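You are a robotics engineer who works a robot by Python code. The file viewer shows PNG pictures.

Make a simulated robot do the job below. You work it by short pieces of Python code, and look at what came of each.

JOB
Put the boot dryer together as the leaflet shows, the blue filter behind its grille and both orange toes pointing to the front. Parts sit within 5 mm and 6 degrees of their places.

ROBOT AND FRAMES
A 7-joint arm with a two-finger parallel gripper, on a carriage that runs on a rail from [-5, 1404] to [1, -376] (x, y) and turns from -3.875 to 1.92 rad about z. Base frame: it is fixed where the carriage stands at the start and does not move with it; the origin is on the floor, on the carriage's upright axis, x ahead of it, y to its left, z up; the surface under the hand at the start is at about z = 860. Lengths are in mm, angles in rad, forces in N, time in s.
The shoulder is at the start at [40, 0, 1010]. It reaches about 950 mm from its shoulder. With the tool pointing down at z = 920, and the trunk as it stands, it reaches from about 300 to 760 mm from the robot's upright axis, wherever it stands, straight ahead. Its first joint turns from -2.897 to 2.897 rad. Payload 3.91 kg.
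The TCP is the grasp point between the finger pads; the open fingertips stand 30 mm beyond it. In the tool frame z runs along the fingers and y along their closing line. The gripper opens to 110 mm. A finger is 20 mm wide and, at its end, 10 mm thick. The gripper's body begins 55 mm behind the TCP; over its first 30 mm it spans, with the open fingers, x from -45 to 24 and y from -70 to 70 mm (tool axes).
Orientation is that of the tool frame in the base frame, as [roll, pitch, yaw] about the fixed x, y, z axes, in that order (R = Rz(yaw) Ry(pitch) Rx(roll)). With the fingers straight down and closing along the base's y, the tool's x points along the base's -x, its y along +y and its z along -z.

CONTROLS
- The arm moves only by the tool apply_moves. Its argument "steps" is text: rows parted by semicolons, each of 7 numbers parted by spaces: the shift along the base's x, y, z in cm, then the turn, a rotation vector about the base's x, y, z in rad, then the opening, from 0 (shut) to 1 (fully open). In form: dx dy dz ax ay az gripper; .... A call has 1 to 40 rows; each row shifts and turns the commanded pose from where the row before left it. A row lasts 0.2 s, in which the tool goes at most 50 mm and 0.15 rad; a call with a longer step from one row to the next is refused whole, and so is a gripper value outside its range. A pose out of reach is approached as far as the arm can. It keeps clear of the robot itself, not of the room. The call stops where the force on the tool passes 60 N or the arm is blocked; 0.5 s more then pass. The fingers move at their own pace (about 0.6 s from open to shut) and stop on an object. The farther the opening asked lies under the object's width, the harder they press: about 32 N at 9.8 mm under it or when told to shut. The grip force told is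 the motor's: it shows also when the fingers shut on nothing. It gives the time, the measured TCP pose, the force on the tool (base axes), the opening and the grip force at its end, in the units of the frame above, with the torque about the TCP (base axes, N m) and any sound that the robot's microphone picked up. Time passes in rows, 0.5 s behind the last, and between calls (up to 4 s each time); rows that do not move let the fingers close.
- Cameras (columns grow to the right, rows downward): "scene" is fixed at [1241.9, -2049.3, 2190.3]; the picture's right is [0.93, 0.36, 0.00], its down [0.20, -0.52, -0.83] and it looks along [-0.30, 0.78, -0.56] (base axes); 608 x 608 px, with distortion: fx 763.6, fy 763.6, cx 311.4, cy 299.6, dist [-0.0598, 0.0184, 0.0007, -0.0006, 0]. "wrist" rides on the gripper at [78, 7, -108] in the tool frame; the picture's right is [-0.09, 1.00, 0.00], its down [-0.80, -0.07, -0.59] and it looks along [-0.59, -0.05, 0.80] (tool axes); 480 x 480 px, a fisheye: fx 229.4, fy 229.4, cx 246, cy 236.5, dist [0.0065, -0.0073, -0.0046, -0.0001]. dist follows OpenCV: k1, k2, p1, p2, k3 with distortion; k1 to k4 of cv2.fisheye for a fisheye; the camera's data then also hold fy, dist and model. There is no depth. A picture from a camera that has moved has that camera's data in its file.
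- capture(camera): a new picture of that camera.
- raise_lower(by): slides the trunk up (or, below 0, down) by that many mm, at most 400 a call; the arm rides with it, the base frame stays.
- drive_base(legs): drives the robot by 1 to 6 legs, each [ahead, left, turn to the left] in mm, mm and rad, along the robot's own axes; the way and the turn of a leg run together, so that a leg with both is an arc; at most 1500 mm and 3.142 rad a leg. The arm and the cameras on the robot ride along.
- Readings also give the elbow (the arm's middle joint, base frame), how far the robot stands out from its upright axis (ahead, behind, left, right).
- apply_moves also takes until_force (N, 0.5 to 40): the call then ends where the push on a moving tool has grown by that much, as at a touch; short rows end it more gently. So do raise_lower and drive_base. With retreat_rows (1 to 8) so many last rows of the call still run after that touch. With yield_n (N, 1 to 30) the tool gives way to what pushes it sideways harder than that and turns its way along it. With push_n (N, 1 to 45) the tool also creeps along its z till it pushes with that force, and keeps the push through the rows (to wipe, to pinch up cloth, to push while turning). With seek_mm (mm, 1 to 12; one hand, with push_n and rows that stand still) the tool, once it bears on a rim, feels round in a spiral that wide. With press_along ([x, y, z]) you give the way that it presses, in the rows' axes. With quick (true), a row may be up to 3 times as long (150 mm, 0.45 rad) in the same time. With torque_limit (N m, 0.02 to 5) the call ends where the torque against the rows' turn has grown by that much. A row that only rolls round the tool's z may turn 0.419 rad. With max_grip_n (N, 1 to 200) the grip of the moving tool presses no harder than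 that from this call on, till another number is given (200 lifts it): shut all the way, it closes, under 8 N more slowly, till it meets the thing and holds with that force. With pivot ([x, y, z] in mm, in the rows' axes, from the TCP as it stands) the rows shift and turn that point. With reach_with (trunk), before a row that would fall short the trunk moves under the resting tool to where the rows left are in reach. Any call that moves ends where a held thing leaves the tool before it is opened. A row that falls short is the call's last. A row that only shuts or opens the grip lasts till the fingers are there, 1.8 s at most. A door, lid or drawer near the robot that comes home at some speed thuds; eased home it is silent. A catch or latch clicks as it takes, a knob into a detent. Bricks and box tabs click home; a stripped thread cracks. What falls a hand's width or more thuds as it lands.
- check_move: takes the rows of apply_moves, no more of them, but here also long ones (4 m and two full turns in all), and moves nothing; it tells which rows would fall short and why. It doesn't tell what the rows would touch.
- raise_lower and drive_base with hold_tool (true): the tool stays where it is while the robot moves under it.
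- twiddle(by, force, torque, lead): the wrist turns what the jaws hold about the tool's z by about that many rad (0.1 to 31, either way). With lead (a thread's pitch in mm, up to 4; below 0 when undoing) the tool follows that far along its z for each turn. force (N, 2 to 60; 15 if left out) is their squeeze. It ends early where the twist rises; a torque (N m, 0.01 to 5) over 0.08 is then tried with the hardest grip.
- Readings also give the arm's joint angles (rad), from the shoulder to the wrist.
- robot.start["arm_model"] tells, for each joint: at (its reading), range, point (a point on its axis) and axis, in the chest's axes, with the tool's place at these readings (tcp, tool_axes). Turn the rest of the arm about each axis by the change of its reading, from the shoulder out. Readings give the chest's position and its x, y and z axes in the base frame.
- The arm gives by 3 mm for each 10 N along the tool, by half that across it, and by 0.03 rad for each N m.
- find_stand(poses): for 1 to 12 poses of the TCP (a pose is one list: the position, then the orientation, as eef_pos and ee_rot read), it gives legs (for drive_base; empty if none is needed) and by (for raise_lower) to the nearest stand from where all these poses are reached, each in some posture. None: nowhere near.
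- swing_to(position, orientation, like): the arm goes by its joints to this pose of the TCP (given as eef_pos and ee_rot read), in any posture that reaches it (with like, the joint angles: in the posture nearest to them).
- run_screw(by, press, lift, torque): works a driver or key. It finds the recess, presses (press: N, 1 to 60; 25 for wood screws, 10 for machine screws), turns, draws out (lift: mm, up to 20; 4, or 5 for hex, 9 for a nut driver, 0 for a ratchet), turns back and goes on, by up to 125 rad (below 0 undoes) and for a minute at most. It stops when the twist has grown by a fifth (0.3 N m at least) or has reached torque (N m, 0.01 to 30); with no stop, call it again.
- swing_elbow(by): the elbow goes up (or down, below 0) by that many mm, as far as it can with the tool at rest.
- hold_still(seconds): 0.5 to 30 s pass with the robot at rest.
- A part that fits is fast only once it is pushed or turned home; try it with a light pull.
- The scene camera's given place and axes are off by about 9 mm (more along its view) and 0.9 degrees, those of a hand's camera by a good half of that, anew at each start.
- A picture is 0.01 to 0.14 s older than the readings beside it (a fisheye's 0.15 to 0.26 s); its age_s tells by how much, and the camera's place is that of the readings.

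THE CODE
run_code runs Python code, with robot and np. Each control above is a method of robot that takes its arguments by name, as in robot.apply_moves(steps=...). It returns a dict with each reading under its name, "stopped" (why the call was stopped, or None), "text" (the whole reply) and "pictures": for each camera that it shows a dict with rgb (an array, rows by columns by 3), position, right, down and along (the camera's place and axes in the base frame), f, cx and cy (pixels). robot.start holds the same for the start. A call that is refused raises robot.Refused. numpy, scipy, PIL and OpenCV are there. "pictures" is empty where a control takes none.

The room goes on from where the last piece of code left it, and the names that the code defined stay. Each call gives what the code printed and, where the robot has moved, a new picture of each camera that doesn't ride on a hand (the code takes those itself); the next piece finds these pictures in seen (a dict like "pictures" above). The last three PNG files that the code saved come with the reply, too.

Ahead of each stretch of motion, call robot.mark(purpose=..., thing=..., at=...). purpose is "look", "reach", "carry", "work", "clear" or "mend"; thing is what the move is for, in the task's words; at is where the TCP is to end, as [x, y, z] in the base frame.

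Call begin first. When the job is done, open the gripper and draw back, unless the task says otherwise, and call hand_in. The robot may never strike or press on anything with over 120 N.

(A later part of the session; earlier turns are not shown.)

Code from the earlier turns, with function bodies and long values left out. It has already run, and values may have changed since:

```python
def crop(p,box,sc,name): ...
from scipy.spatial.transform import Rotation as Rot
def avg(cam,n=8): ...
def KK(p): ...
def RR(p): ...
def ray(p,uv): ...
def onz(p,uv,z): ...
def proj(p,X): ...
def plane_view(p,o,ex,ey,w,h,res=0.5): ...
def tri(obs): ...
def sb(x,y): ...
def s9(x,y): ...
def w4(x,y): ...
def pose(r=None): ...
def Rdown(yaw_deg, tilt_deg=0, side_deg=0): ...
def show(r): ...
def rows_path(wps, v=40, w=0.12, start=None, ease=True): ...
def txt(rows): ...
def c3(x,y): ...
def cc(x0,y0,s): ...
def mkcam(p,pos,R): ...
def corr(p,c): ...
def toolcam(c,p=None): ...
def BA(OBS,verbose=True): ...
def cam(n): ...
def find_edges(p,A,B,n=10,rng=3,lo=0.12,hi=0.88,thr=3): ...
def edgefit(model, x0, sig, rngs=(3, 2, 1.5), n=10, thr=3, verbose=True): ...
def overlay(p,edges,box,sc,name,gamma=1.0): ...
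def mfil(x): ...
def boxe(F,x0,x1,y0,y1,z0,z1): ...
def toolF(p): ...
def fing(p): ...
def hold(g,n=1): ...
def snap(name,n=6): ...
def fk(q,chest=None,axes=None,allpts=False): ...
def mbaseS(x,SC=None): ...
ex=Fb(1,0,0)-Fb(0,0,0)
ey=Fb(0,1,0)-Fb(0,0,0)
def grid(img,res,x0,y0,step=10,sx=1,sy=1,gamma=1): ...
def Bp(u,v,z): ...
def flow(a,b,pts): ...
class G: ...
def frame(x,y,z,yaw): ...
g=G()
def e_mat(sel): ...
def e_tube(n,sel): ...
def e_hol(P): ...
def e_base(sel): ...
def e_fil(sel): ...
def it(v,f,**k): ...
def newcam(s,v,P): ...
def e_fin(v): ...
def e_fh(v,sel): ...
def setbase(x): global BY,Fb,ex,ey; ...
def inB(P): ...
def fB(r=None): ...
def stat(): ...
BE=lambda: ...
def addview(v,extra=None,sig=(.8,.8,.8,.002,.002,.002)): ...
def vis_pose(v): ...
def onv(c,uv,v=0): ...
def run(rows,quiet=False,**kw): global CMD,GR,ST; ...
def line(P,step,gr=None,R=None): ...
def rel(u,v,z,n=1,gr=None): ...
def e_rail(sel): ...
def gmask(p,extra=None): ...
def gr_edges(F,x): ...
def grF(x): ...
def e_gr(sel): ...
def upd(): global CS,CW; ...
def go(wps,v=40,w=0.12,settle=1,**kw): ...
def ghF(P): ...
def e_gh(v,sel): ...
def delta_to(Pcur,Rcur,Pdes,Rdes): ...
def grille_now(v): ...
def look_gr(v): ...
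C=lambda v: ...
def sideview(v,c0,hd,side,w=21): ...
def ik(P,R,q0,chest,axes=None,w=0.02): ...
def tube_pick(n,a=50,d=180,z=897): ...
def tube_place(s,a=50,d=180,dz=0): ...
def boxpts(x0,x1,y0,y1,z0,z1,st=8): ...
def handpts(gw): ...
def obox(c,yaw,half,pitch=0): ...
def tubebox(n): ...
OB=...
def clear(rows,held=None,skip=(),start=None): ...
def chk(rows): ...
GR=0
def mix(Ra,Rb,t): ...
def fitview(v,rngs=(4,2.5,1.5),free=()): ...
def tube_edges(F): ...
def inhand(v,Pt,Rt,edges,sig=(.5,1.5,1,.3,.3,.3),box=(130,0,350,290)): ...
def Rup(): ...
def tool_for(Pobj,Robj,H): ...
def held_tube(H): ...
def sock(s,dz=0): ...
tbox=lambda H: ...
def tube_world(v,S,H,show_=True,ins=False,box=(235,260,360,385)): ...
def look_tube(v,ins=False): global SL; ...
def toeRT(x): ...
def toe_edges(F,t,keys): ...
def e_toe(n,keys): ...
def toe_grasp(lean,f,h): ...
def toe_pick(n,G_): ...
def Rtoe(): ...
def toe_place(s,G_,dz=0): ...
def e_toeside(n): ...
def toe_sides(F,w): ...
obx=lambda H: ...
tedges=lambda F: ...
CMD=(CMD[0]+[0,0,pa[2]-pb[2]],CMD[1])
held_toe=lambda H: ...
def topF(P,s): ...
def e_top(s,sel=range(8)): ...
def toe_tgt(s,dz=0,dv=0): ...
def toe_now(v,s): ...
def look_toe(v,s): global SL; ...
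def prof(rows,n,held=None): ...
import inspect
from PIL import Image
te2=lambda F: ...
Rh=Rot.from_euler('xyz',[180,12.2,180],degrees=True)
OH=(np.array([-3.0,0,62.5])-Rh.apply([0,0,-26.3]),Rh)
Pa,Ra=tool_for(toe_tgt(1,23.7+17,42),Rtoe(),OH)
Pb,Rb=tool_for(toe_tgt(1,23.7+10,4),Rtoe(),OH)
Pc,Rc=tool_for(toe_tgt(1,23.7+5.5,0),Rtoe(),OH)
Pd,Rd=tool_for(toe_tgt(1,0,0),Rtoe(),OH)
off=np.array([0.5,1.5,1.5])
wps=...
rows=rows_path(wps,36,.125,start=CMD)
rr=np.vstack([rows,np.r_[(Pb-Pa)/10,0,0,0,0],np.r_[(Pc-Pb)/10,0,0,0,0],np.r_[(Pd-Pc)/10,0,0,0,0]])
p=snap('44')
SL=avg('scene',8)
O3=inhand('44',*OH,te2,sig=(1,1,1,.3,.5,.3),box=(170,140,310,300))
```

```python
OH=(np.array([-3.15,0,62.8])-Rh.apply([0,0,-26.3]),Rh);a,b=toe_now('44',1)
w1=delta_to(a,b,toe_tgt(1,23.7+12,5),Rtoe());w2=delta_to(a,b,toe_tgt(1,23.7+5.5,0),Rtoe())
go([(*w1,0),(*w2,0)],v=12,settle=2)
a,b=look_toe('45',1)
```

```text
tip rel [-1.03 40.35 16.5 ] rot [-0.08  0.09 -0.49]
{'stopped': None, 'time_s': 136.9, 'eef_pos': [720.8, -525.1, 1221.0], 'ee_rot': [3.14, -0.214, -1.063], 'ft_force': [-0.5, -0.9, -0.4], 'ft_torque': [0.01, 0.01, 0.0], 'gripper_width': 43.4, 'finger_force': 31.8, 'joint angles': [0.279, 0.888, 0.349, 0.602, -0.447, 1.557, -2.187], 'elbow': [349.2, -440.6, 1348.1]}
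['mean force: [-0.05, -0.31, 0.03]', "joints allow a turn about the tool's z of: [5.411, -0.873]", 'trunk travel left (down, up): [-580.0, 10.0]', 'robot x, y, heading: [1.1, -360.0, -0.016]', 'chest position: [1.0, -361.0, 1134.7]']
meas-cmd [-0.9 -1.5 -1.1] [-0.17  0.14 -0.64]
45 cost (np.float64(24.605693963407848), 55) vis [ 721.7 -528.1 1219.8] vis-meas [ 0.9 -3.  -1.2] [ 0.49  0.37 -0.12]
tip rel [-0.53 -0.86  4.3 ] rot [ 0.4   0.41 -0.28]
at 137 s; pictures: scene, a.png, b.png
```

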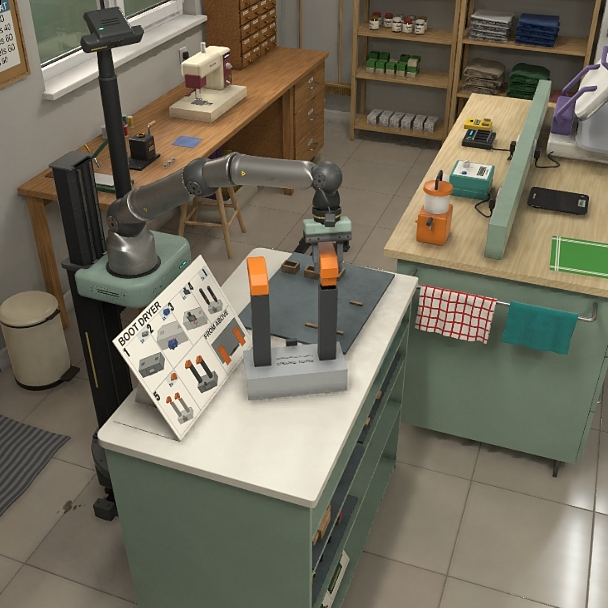

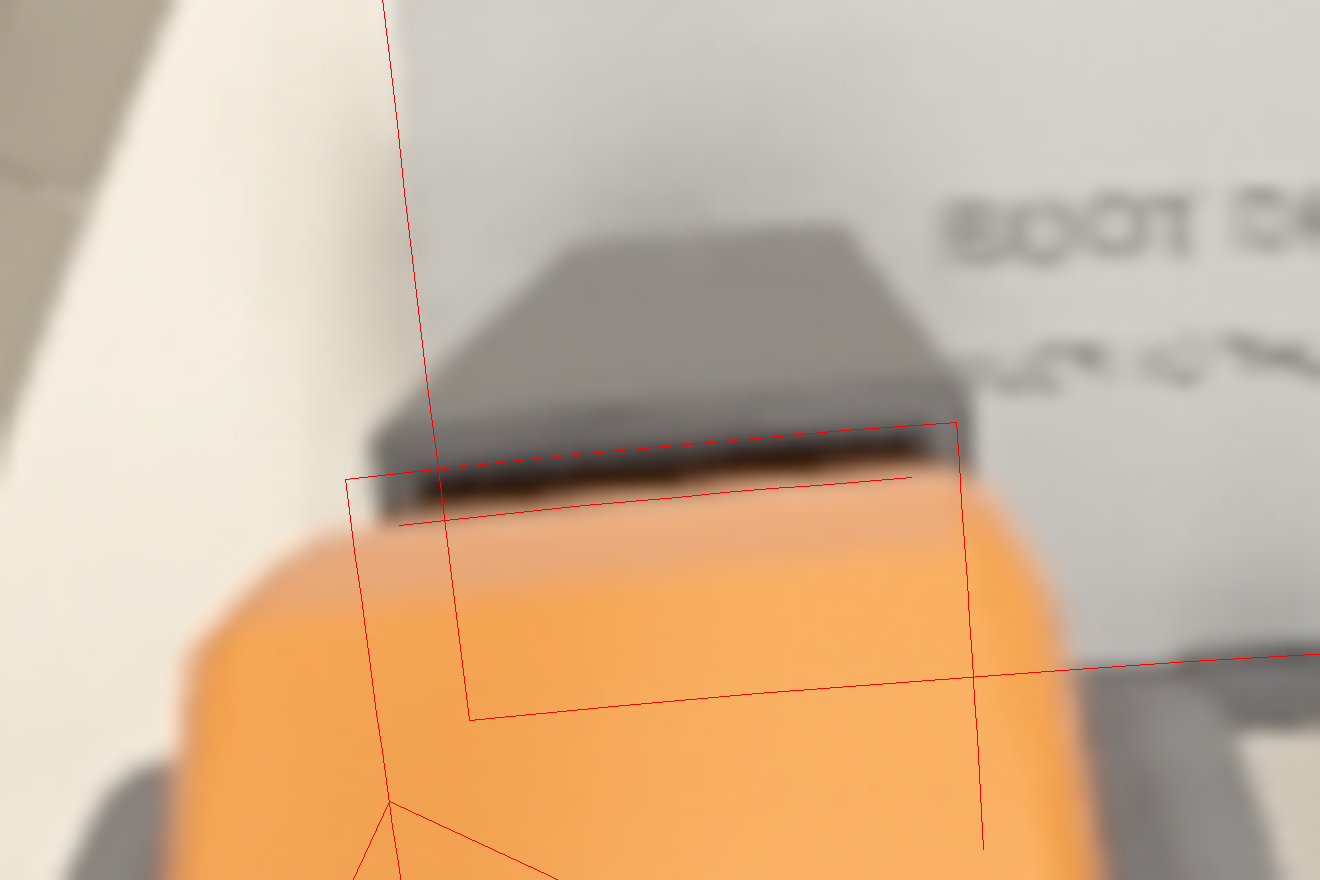

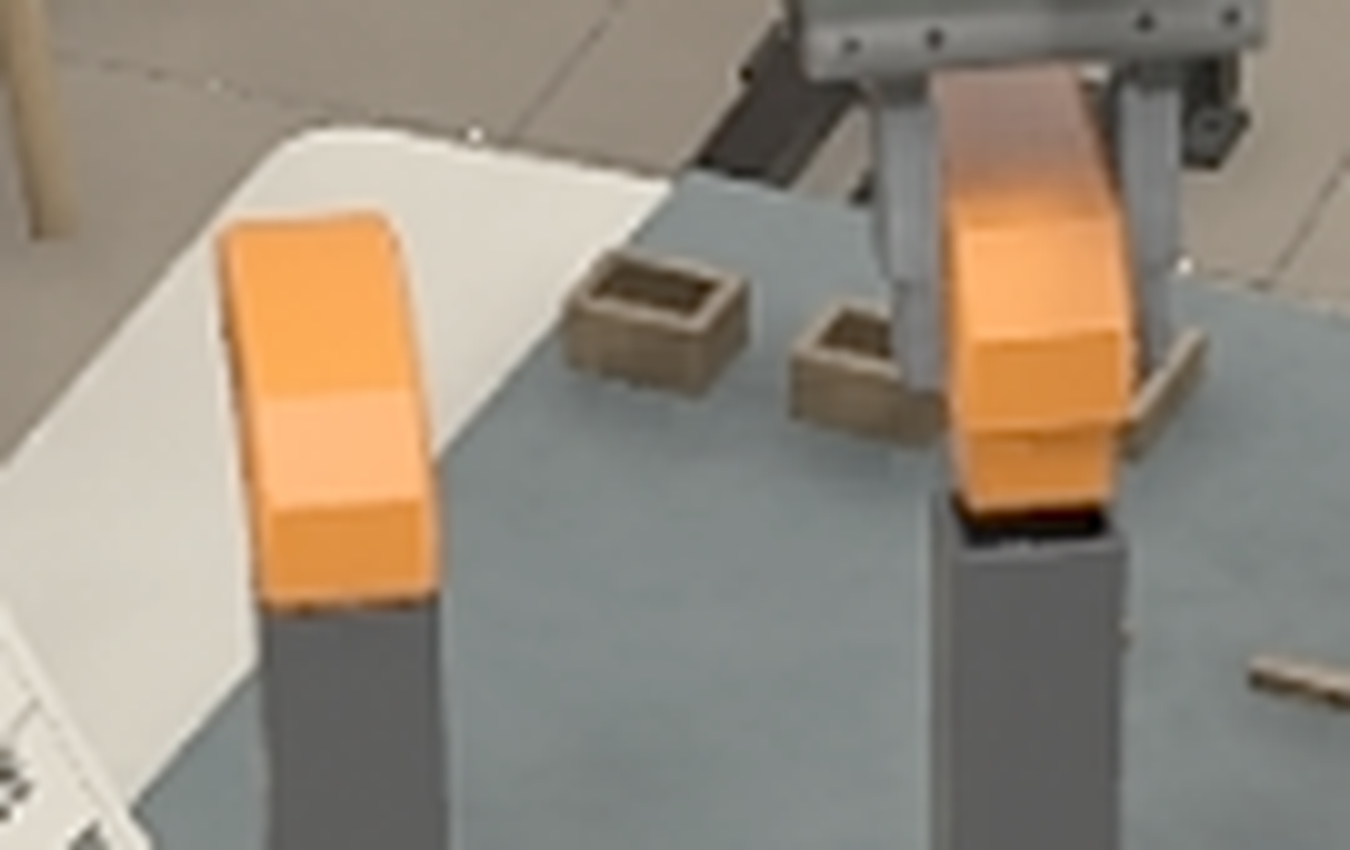

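```python
g.items=[i for i in g.items if i['v']!='45']
it('45',e_base([0,1,2,3]))
print(g.par['v45'],g.par['v44'])
g.par['v45']=g.par['v44'].copy()
fitview('45');toe_now('45',1)
g.draw('45',(180,130,300,210),11,'a.png',.7)
g.draw('45',(170,80,400,280),5,'b.png',.7)
```

```text
[-0.728 -3.769 -0.816 -0.01  -0.     0.004] [-0.586 -0.052  0.232 -0.001 -0.001  0.001]
45 cost (np.float64(9.806722670808744), 43) vis [ 720.  -525.  1220.8] vis-meas [-0.8  0.1 -0.2] [0.06 0.05 0.09]
tip rel [-0.44  2.02  5.42] rot [-0.03  0.1  -0.06]
at 137 s; pictures: a.png, b.png
```

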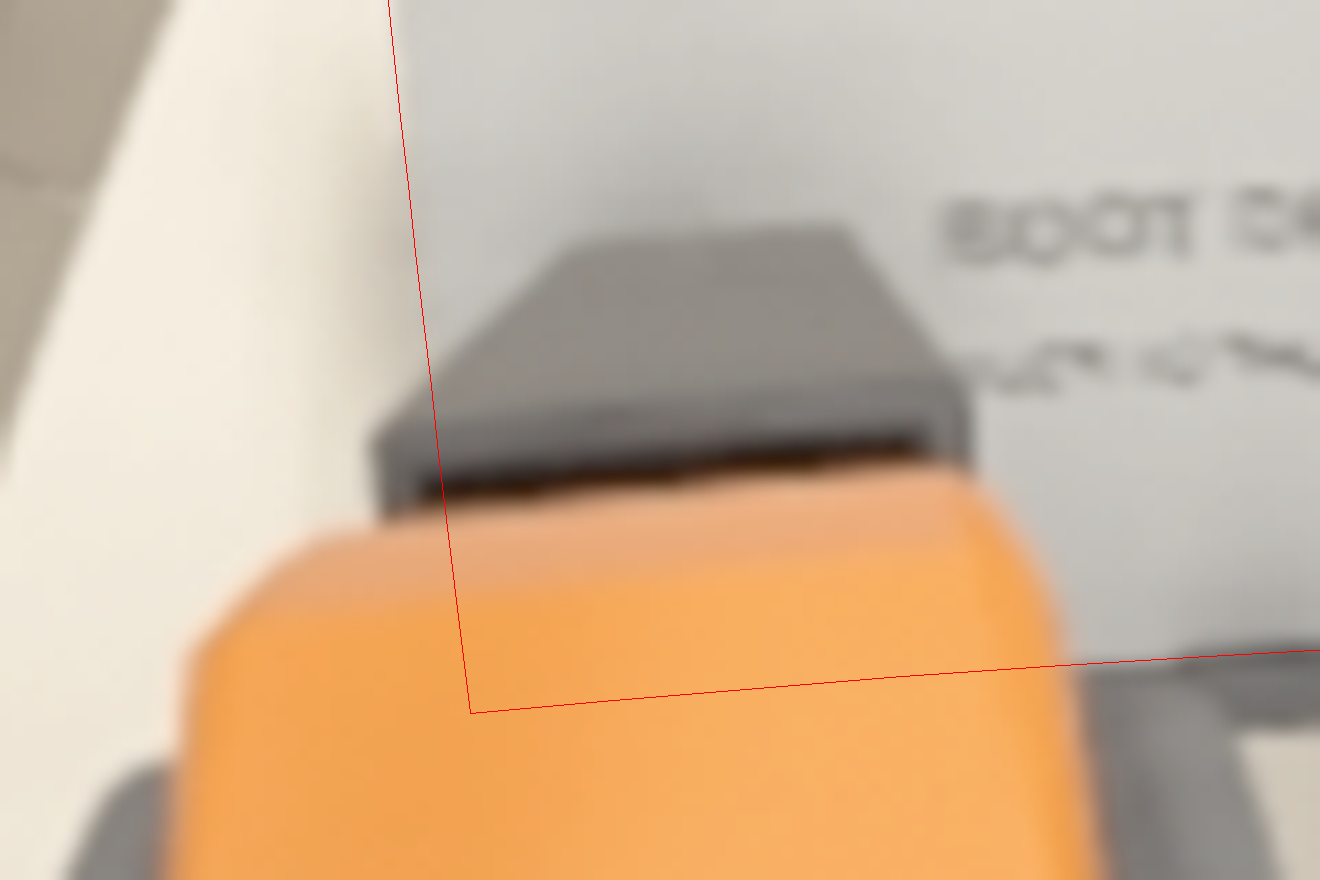

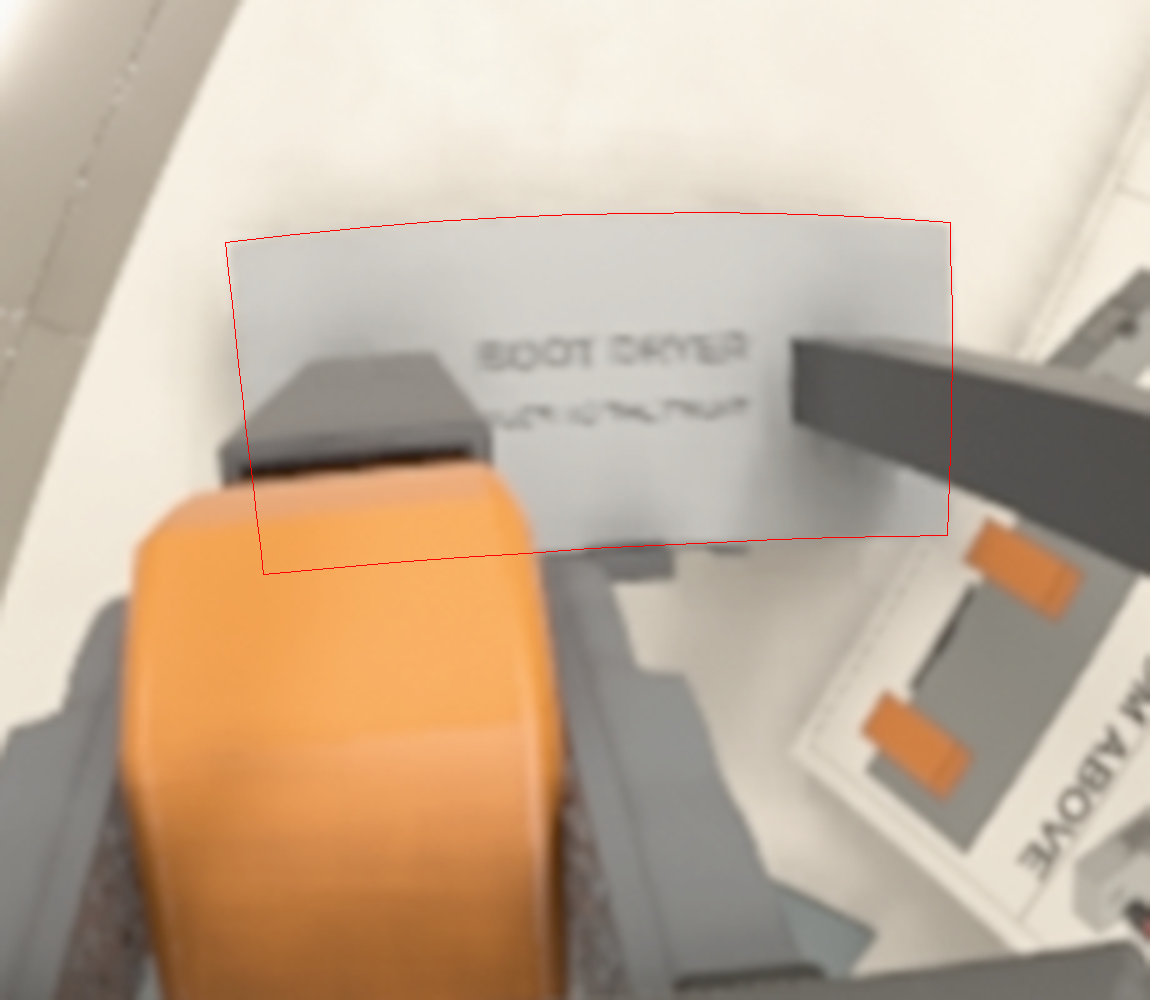

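```python
it('45',e_top(1,[0,1,3,4]),thr=1.5)
fitview('45',rngs=(2,1.5,1.5));a,b=toe_now('45',1)
g.draw('45',(180,130,300,210),11,'a.png',.7)
print(g.par['tdd'],g.par['toe'])
```

```text
45 cost (np.float64(12.067244768625043), 67) vis [ 719.4 -524.7 1221.1] vis-meas [-1.4  0.4  0.1] [ 0.01 -0.04  0.11]
tip rel [-0.71  2.54  5.67] rot [-0.09  0.01 -0.05]
[43.608 32.107 36.706 24.57 ] [ 21.948  24.276  12.038   2.38   30.87   44.729 -17.301  26.755   0.804  46.92   17.514  11.59   26.276]
at 137 s; pictures: a.png
```

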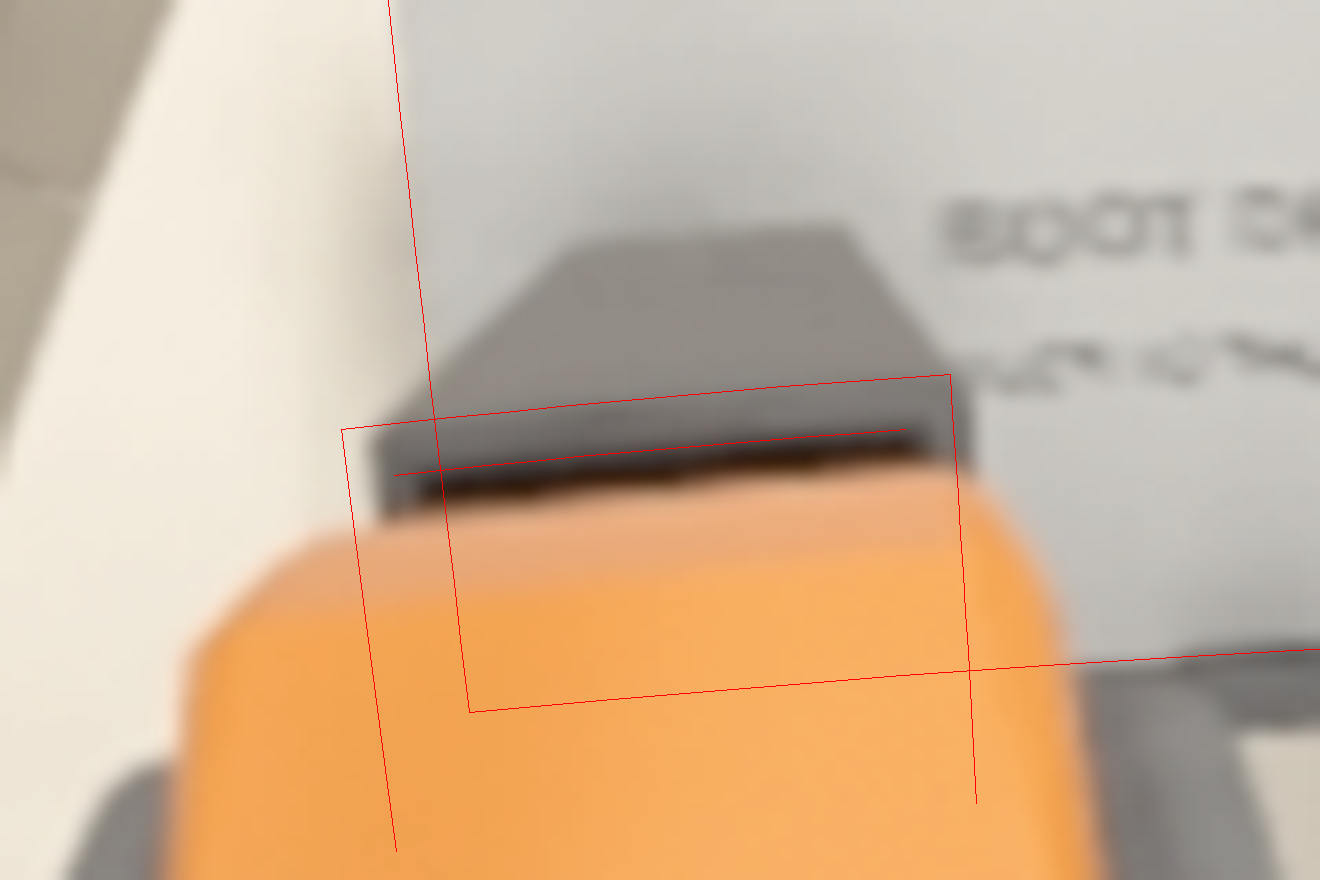

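```python
def e_topside(s):
    def f(P):
        F=topF(P,s);w,d,a,b=P['tdd']/2
        return [(F(k*w,-d+1,0),F(k*w,-d+5,0)) for k in (-1,1)]+[(F(k*w,-d,-3),F(k*w,-d,-60)) for k in (-1,1)]
    return f
def rimfit(v,s=1):
    c=g.cam(v,g.par)
    E=e_top(s,[0,4])(g.par)+e_topside(s)(g.par)
    def m(x):
        d=x[0]*ex+x[1]*ey;return [(c,e[0]+d,e[1]+d) for e in E]
    return c,m
c,m=rimfit('45');c=dict(c);print(c.keys())
```

```text
dict_keys(['position', 'right', 'down', 'along', 'f', 'cx', 'cy', 'fy', 'dist', 'model', 'age_s', 'rgb', 'tcp', 'R', 'gw', 'cmd', 'st', 'pre', 'mask'])
at 137 s; pictures: none, as the robot has not moved
```

```python
def rimfit(v,x0=(0,0),s=1,sel=(0,4)):
    c=dict(g.cam(v,g.par));c.pop('mask',None)
    E=e_top(s,list(sel))(g.par)+e_topside(s)(g.par)
    def m(x):
        d=x[0]*ex+x[1]*ey;return [(c,e[0]+d,e[1]+d) for e in E]
    x=edgefit(m,x0,(3,3),rngs=(2,1.5,1.5),thr=1.5);overlay(c,m(x),(180,130,300,210),11,'a.png',.7)
    P,R=vis_pose(v);d=P+R.apply(OH[0]+OH[1].apply([0,0,-26.3]))-topF(g.par,s)(0,0,0)
    t=np.array([d@ex-x[0],d@ey-x[1],d[2]]);print('tip rel rim',t.round(2));return t
t=rimfit('45',(-1.7,0))
```

```text
x [-1.58  0.19]
sd [0.07 0.08]
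res [(10, -0.22), (10, -0.34), (10, -0.1), (10, 0.34), (10, 0.81), (10, -0.41)]
tip rel rim [0.86 2.35 5.67]
at 137 s; pictures: a.png
```

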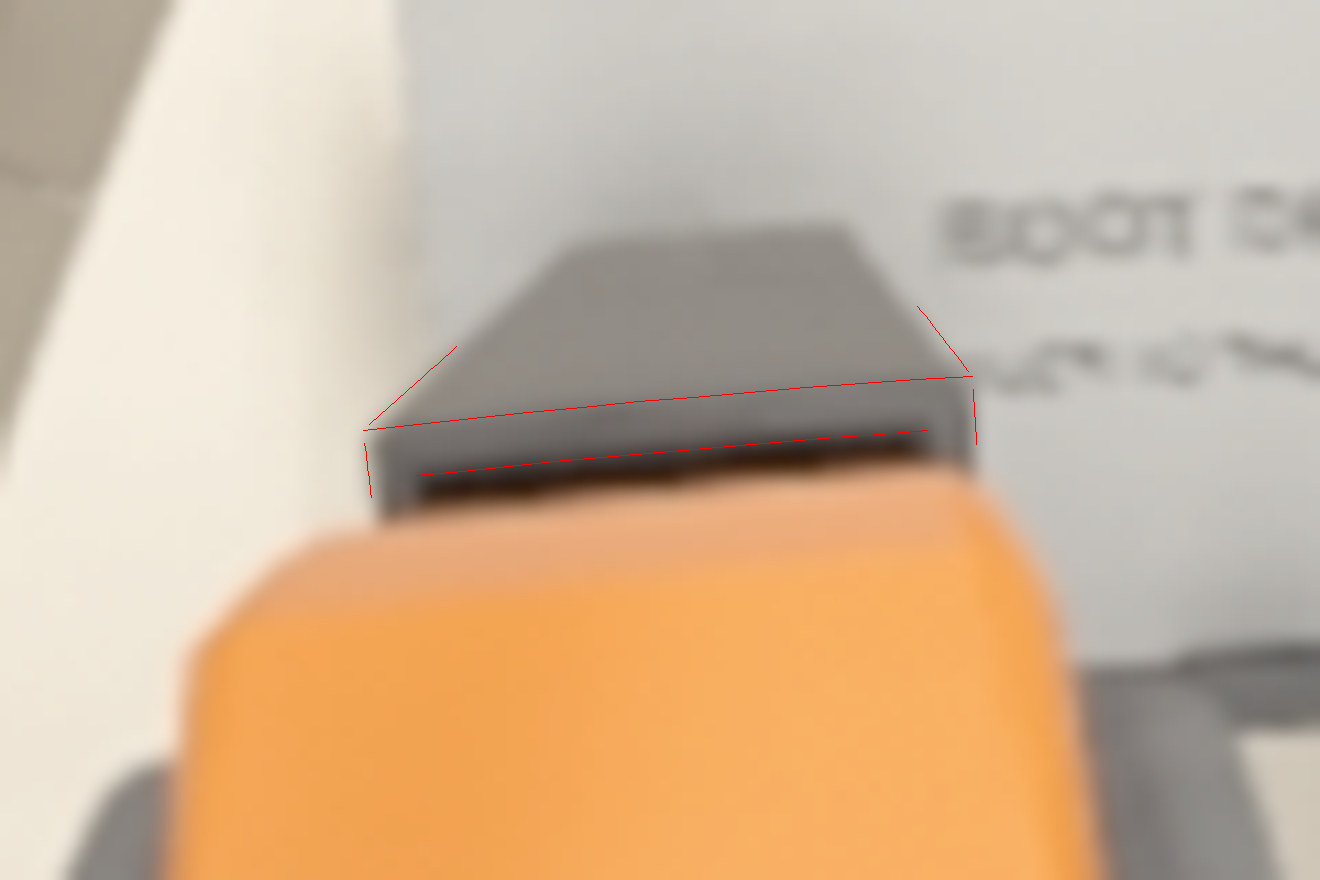

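```python
run(rel(-0.9,-2.2,-2.5,2)+hold(0,2))
p=snap('46');SL=avg('scene',8)
addview('46',OH[0]+OH[1].apply([[x,y,z] for y in (-23,23) for x,z in ((-12.5,-26.5),(-18,-2),(-18,28),(0,49),(90,50))]),sig=(1.5,1.5,1.5,.003,.003,.003));it('46',e_base([0,1,2,3]))
g.par['v46']=g.par['v45'].copy();fitview('46');toe_now('46',1)
t=rimfit('46',(-1.3,0),sel=(0,));overlay(SL,[],(295,235,360,305),14,'b.png',.7)
```

```text
{'stopped': None, 'time_s': 137.7, 'eef_pos': [721.5, -526.8, 1219.1], 'ee_rot': [3.14, -0.212, -1.063], 'ft_force': [-1.2, 0.9, -0.1], 'ft_torque': [0.0, -0.01, 0.02], 'gripper_width': 43.4, 'finger_force': 31.5, 'joint angles': [0.281, 0.892, 0.349, 0.599, -0.447, 1.555, -2.189], 'elbow': [347.6, -440.1, 1343.7]}
['mean force: [-0.05, -0.06, -0.21]', "joints allow a turn about the tool's z of: [5.411, -0.873]", 'trunk travel left (down, up): [-580.0, 10.0]', 'robot x, y, heading: [1.1, -360.0, -0.016]', 'chest position: [1.0, -360.9, 1134.7]']
meas-cmd [-0.5 -0.8 -0.5] [-0.07  0.19 -0.64]
46 cost (np.float64(10.761604285150298), 45) vis [ 720.9 -527.  1218.5] vis-meas [-0.6 -0.2 -0.6] [-0.13  0.02  0.11]
tip rel [-0.66 -0.19  3.09] rot [-0.13  0.12 -0.05]
x [-1.07  0.2 ]
sd [0.07 0.12]
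res [(10, -0.59), (10, -0.03), (10, 0.27), (10, 0.8), (10, -0.35)]
tip rel rim [ 0.41 -0.39  3.09]
at 138 s; pictures: scene, a.png, b.png
```

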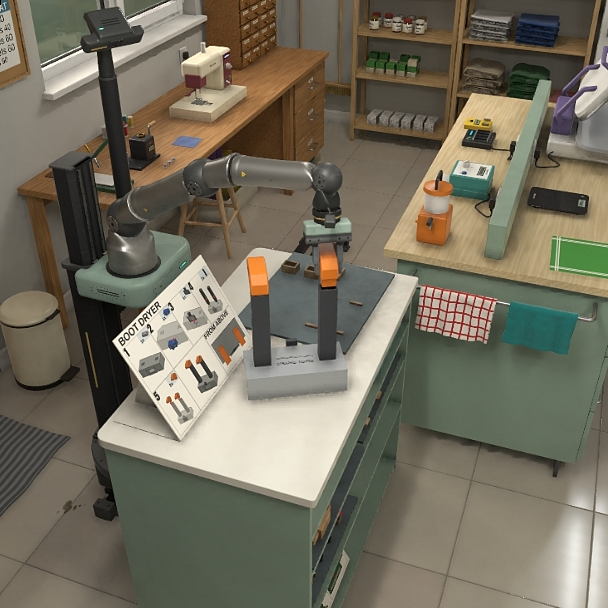

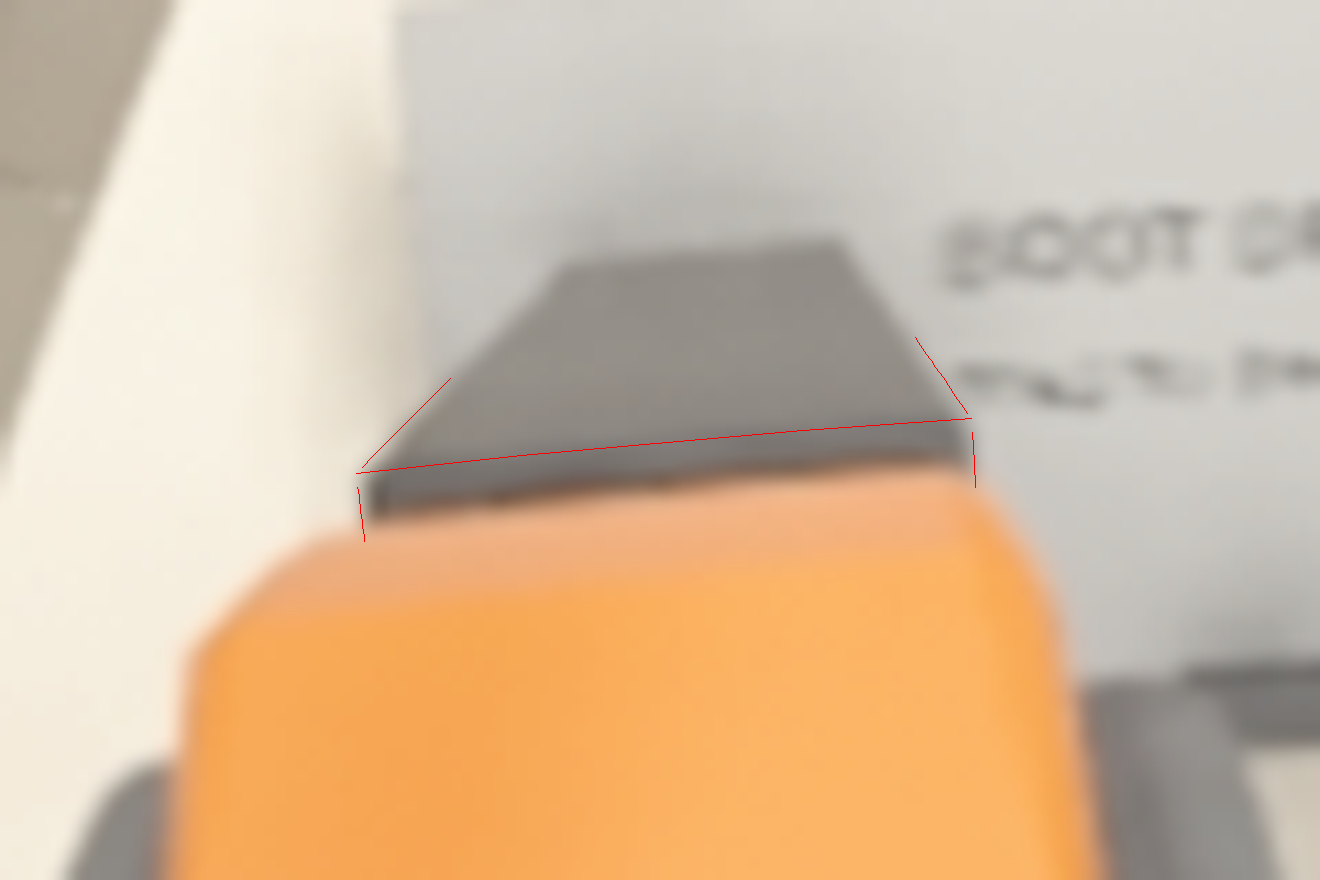

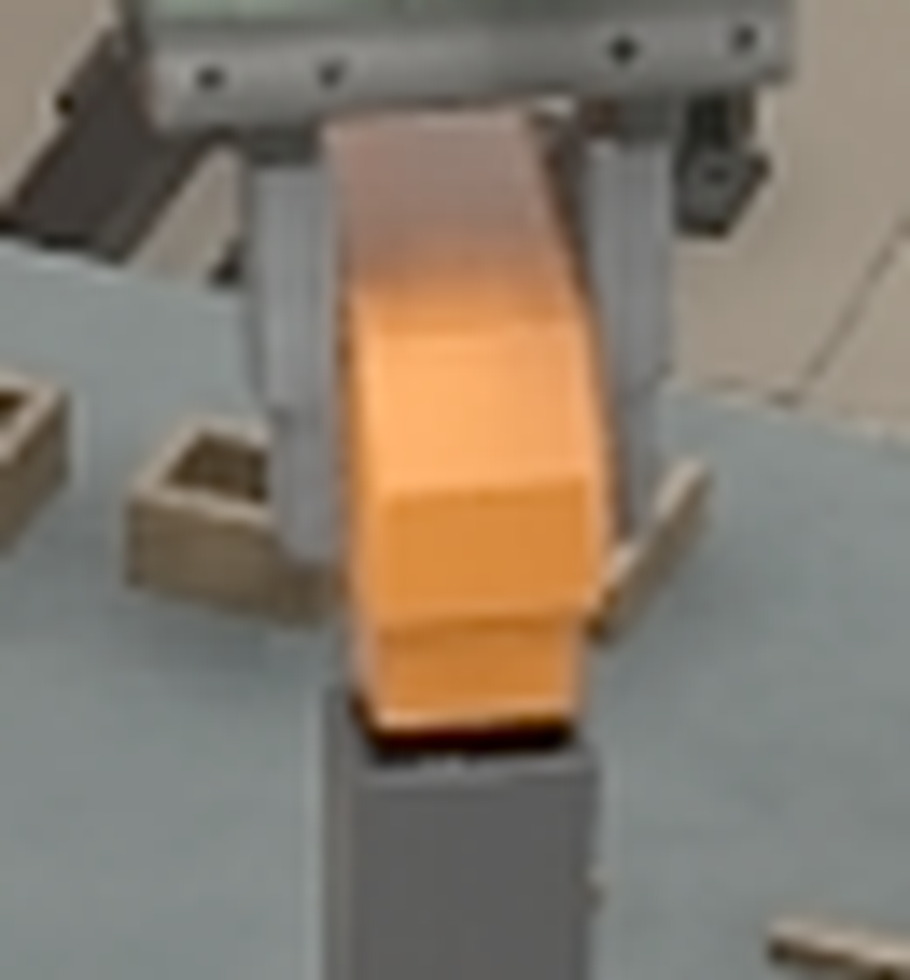

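```python
r=run(rel(-0.2,0,-10,4),until_force=3.5)
if not r['stopped']:
    robot.mark(purpose='work',thing='second orange toe',at=[float(x) for x in Pd])
    r=run(rel(0,0,-24,8),until_force=15)
print(r['text'][:400])
p=snap('47');SL=avg('scene',8)
Image.fromarray(p['rgb'].astype('uint8')).resize((960,960)).save('a.png');overlay(SL,[],(225,235,360,320),10,'b.png',.7)
```

```text
{'stopped': None, 'time_s': 139.0, 'eef_pos': [722.8, -527.2, 1209.3], 'ee_rot': [3.138, -0.214, -1.061], 'ft_force': [-0.3, 0.2, 0.4], 'ft_torque': [0.02, 0.0, 0.04], 'gripper_width': 43.4, 'finger_force': 32.2, 'joint angles': [0.29, 0.883, 0.349, 0.649, -0.445, 1.518, -2.176], 'elbow': [349.8, -442.3, 1349.0]}
["joints allow a turn about the tool's z of: [5.411, -0.873]", 'trunk travel left (down, up): [-580.0, 10.0]', 'robot x, y, heading: [1.1, -360.0, -0.016]', 'chest position: [1.0, -360.9, 1134.7]']
meas-cmd [ 1.  -1.2 -0.3] [-0.23  0.23 -0.55]
{'stopped': None, 'time_s': 141.0, 'eef_pos': [719.0, -526.7, 1190.6], 'ee_rot': [-3.139, -0.224, -1.056], 'ft_force': [1.2, -1.7, 8.2], 'ft_torque': [-0.33, -0.02, 0.0], 'gripper_width': 43.4, 'finger_force': 32.0, 'joint angles': [0.305, 0.857, 0.349, 0.754, -0.445, 1.435, -2.157], 'elbow': [341.4, -447.5, 1357.9]}
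["joints allow a turn about the tool's z of: [5.411, -0.873]", 'trunk travel left (down, up): [-580.0, 10.0]', 'robot x, y, heading: [1.1, -360.0, -0.016]', 'chest position: [0.1, -361.4, 1135.9]']
meas-cmd [-2.8 -0.7  5. ] [-0.56 -0.35 -0.19]
time_s: 141.0
eef_pos: [719.0, -526.7, 1190.6]
ee_rot: [-3.139, -0.224, -1.056]
ft_force: [1.2, -1.7, 8.2]
ft_torque: [-0.33, -0.02, 0.0]
gripper_width: 43.4
finger_force: 32.0
joint angles: [0.305, 0.857, 0.349, 0.754, -0.445, 1.435, -2.157]
elbow: [341.4, -447.5, 1357.9]
joints allow a turn about the tool's z of: [5.411, -0.873]
trunk travel left (down, up): [-580.0, 10.0]
robot x, y, heading: [
at 141 s; pictures: scene, a.png, b.png
```

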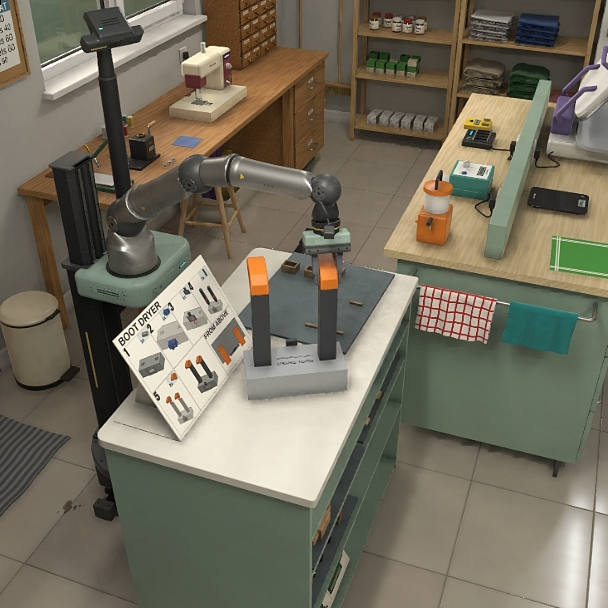

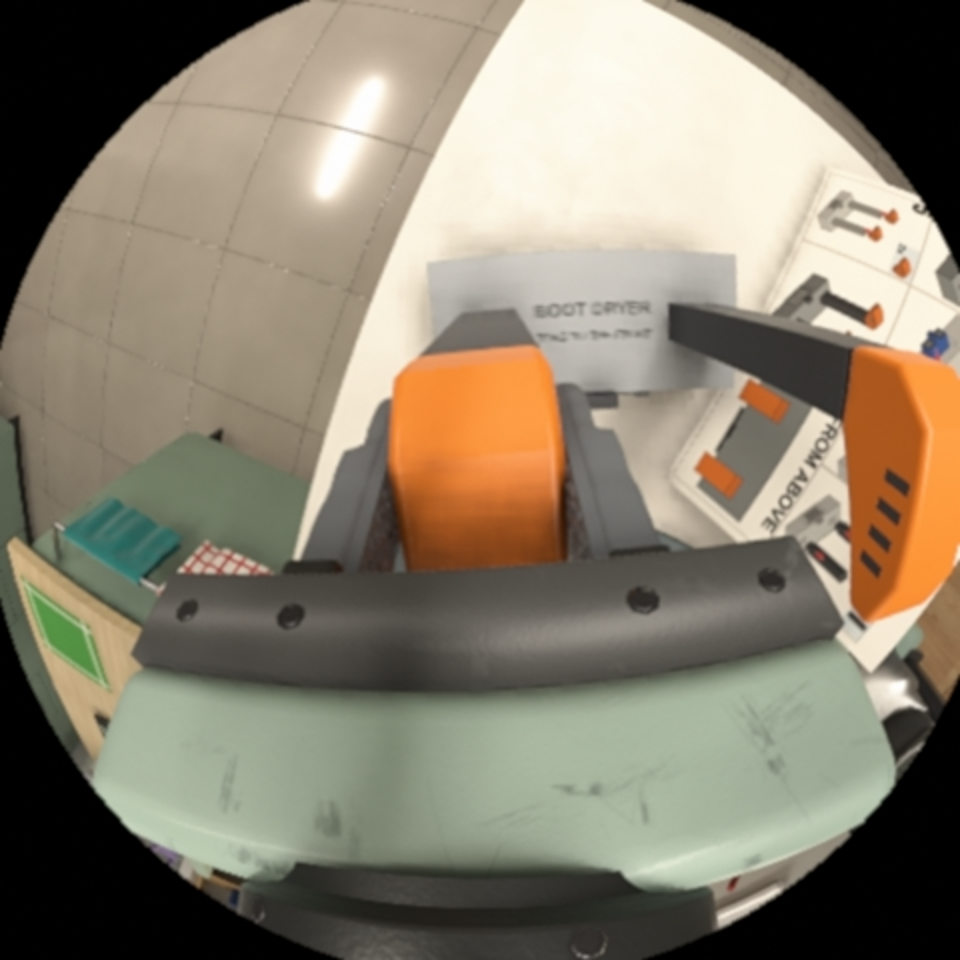

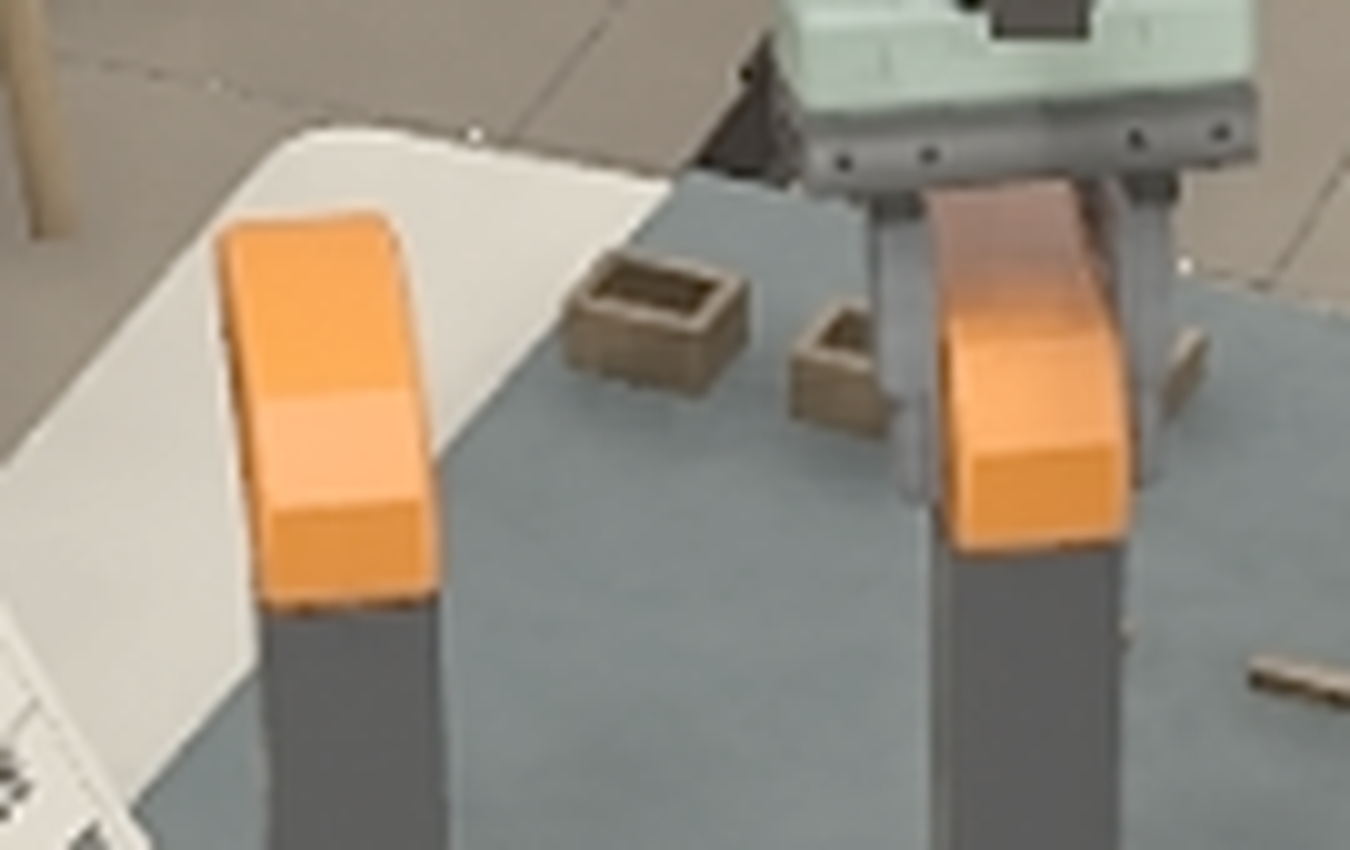

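```python
r=run([[0.1,0.02,-0.2,0,0,0,0]]*2,until_force=10)
print([l for l in r['text'].split('\n') if 'sound' in l or 'click' in l])
P,R=pose();d=P+R.apply(OH[0]+OH[1].apply([0,0,-26.3]))-topF(g.par,1)(0,0,0);print('tip rel',d@ex,d@ey,d[2])
c,Ro_,hf=OB['toeL'];OB['toeR']=(c+topF(g.par,1)(0,0,0)-topF(g.par,-1)(0,0,0),Ro_,hf);print(OB['toeR'][0],hf)
print(CMD[0],pose()[0])
```

```text
{'stopped': None, 'time_s': 141.6, 'eef_pos': [719.4, -527.2, 1190.4], 'ee_rot': [-3.139, -0.226, -1.056], 'ft_force': [0.9, -1.6, 18.4], 'ft_torque': [-0.25, 0.06, 0.01], 'gripper_width': 43.4, 'finger_force': 31.8, 'joint angles': [0.305, 0.862, 0.347, 0.747, -0.447, 1.436, -2.159], 'elbow': [342.0, -446.0, 1353.1]}
["joints allow a turn about the tool's z of: [5.411, -0.873]", 'trunk travel left (down, up): [-580.0, 10.0]', 'robot x, y, heading: [1.1, -360.0, -0.016]', 'chest position: [-0.3, -361.3, 1136.0]']
meas-cmd [-4.4 -1.6  8.8] [-0.66 -0.41 -0.19]
[]
tip rel -1.6762208599399426 -0.3961479346982019 -24.864256925870905
[ 708.648 -504.116 1179.956] [55. 22. 28.]
[ 723.813 -525.648 1181.608] [ 719.4 -527.2 1190.4]
at 142 s; pictures: scene
```

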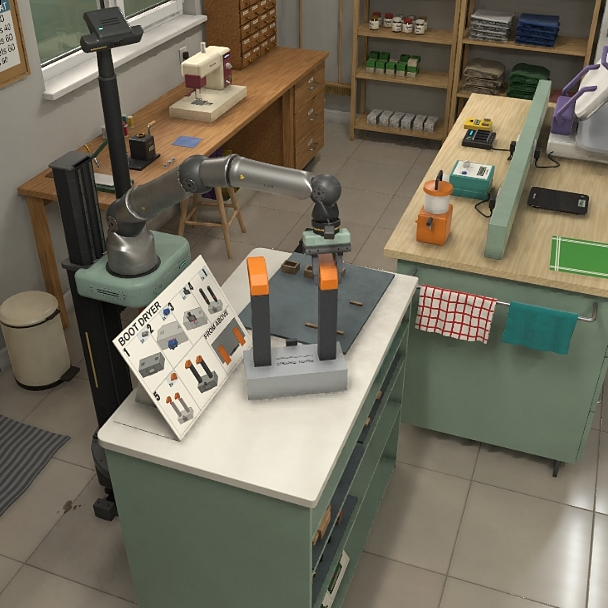

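```python
r0=np.array([[-0.2,-0.04,0.8,0,0,0,0.45],[0,0,0.4,0,0,0,0.7]])
p1=CMD[0]+r0[:,:3].sum(0)*10
_G=GR;GR=0.7
Pe=np.array([520,-330,1235.]);Re=Rdown(BY+270,32)
r1=rows_path([(p1+ey*22+[0,0,32],CMD[1],0.9),(p1+ey*85+[0,0,62]-ex*3,Rdown(BY+270,14),1),(p1+ey*160+[0,0,62]-ex*35,Rdown(BY+270,22),1),(Pe,Re,1)],28,.1,start=(p1,CMD[1]))
GR=_G
rows=np.vstack([r0,r1,hold(1,2)]);clear(rows[2:],start=(p1,CMD[1]));print(prof(rows,'toeR'));print(prof(rows,'toeL'));chk(rows)
```

```text
16 rows [((18.0, 0), ('fing', 'toeR')), ((25.2, 0), ('fing', 'tubeR')), ((38.4, 0), ('body', 'toeR'))]
[1, 15, 17, 23, 27, 31, 35, 33, 38, 55, 76, 97, 119, 140, 157, 164, 164, 164]
[82, 84, 87, 86, 84, 85, 81, 76, 72, 75, 87, 103, 121, 141, 157, 165, 165, 165]
every row is in reach
at 142 s; pictures: scene
```

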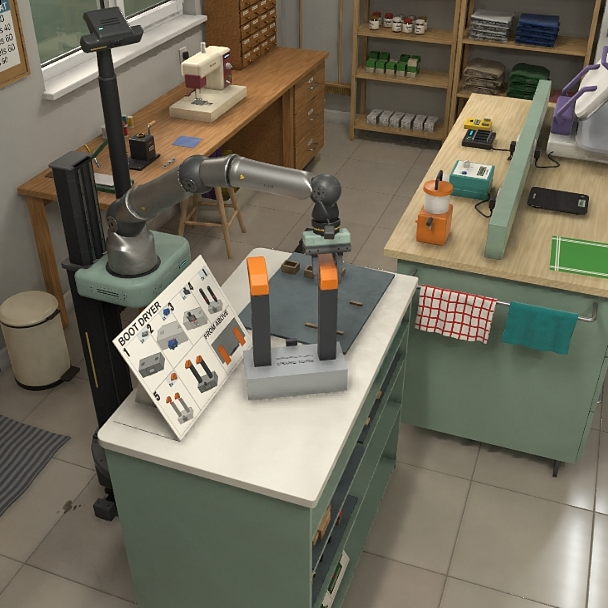

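```python
robot.mark(purpose='clear',thing='second orange toe',at=[float(x) for x in Pe])
r0=np.array([[-0.2,-0.04,0.7,0,0,0,0],[0,0,0,0,0,0,0.65]])
p1=CMD[0]+r0[:,:3].sum(0)*10
_G=GR;GR=0.65
r1=rows_path([(p1+ey*22+[0,0,36],CMD[1],0.9),(p1+ey*85+[0,0,66]-ex*3,Rdown(BY+270,14),1),(p1+ey*160+[0,0,66]-ex*35,Rdown(BY+270,22),1),(Pe,Re,1)],28,.1,start=(p1,CMD[1]))
GR=_G
rows=np.vstack([r0,r1,hold(1,2)])
tx=robot.check_move(steps=txt(rows))['text'];print(tx)
if 'every row is in reach' in tx:
    r=run(rows);print(r['text'][-300:])
    p=snap('48',10);SL=avg('scene',10)
    Image.fromarray(p['rgb'].astype('uint8')).resize((1200,1200),Image.LANCZOS).save('a.png');overlay(SL,[],(225,235,360,405),7,'b.png',.7)
```

```text
every row is in reach
{'stopped': None, 'time_s': 145.7, 'eef_pos': [520.2, -330.2, 1233.7], 'ee_rot': [-3.139, -0.557, -1.064], 'ft_force': [0.6, 0.2, -0.5], 'ft_torque': [0.02, 0.0, 0.0], 'gripper_width': 109.3, 'finger_force': 0.1, 'joint angles': [0.03, 0.164, 0.374, 1.791, -0.667, 1.171, -1.497], 'elbow': [137.6, -350.9, 1505.7]}
['mean force: [0.09, 0.22, -0.04]', "joints allow a turn about the tool's z of: [4.538, -1.571]", 'trunk travel left (down, up): [-580.0, 10.0]', 'robot x, y, heading: [1.1, -360.0, -0.016]', 'chest position: [1.6, -360.8, 1135.3]']
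meas-cmd [ 0.2 -0.2 -1.3] [ 0.14 -0.07 -0.12]
ow a turn about the tool's z of: [4.538, -1.571]
trunk travel left (down, up): [-580.0, 10.0]
robot x, y, heading: [1.1, -360.0, -0.016]
stands out: [587.0, 209.0, 1977.0, 227.0]
chest position: [1.6, -360.8, 1135.3]
chest axes: [[0.9999, -0.0152, -0.0001], [0.0152, 0.9999, 0.0], [0.0001, 0.0, 1.0]]
at 146 s; pictures: scene, a.png, b.png
```

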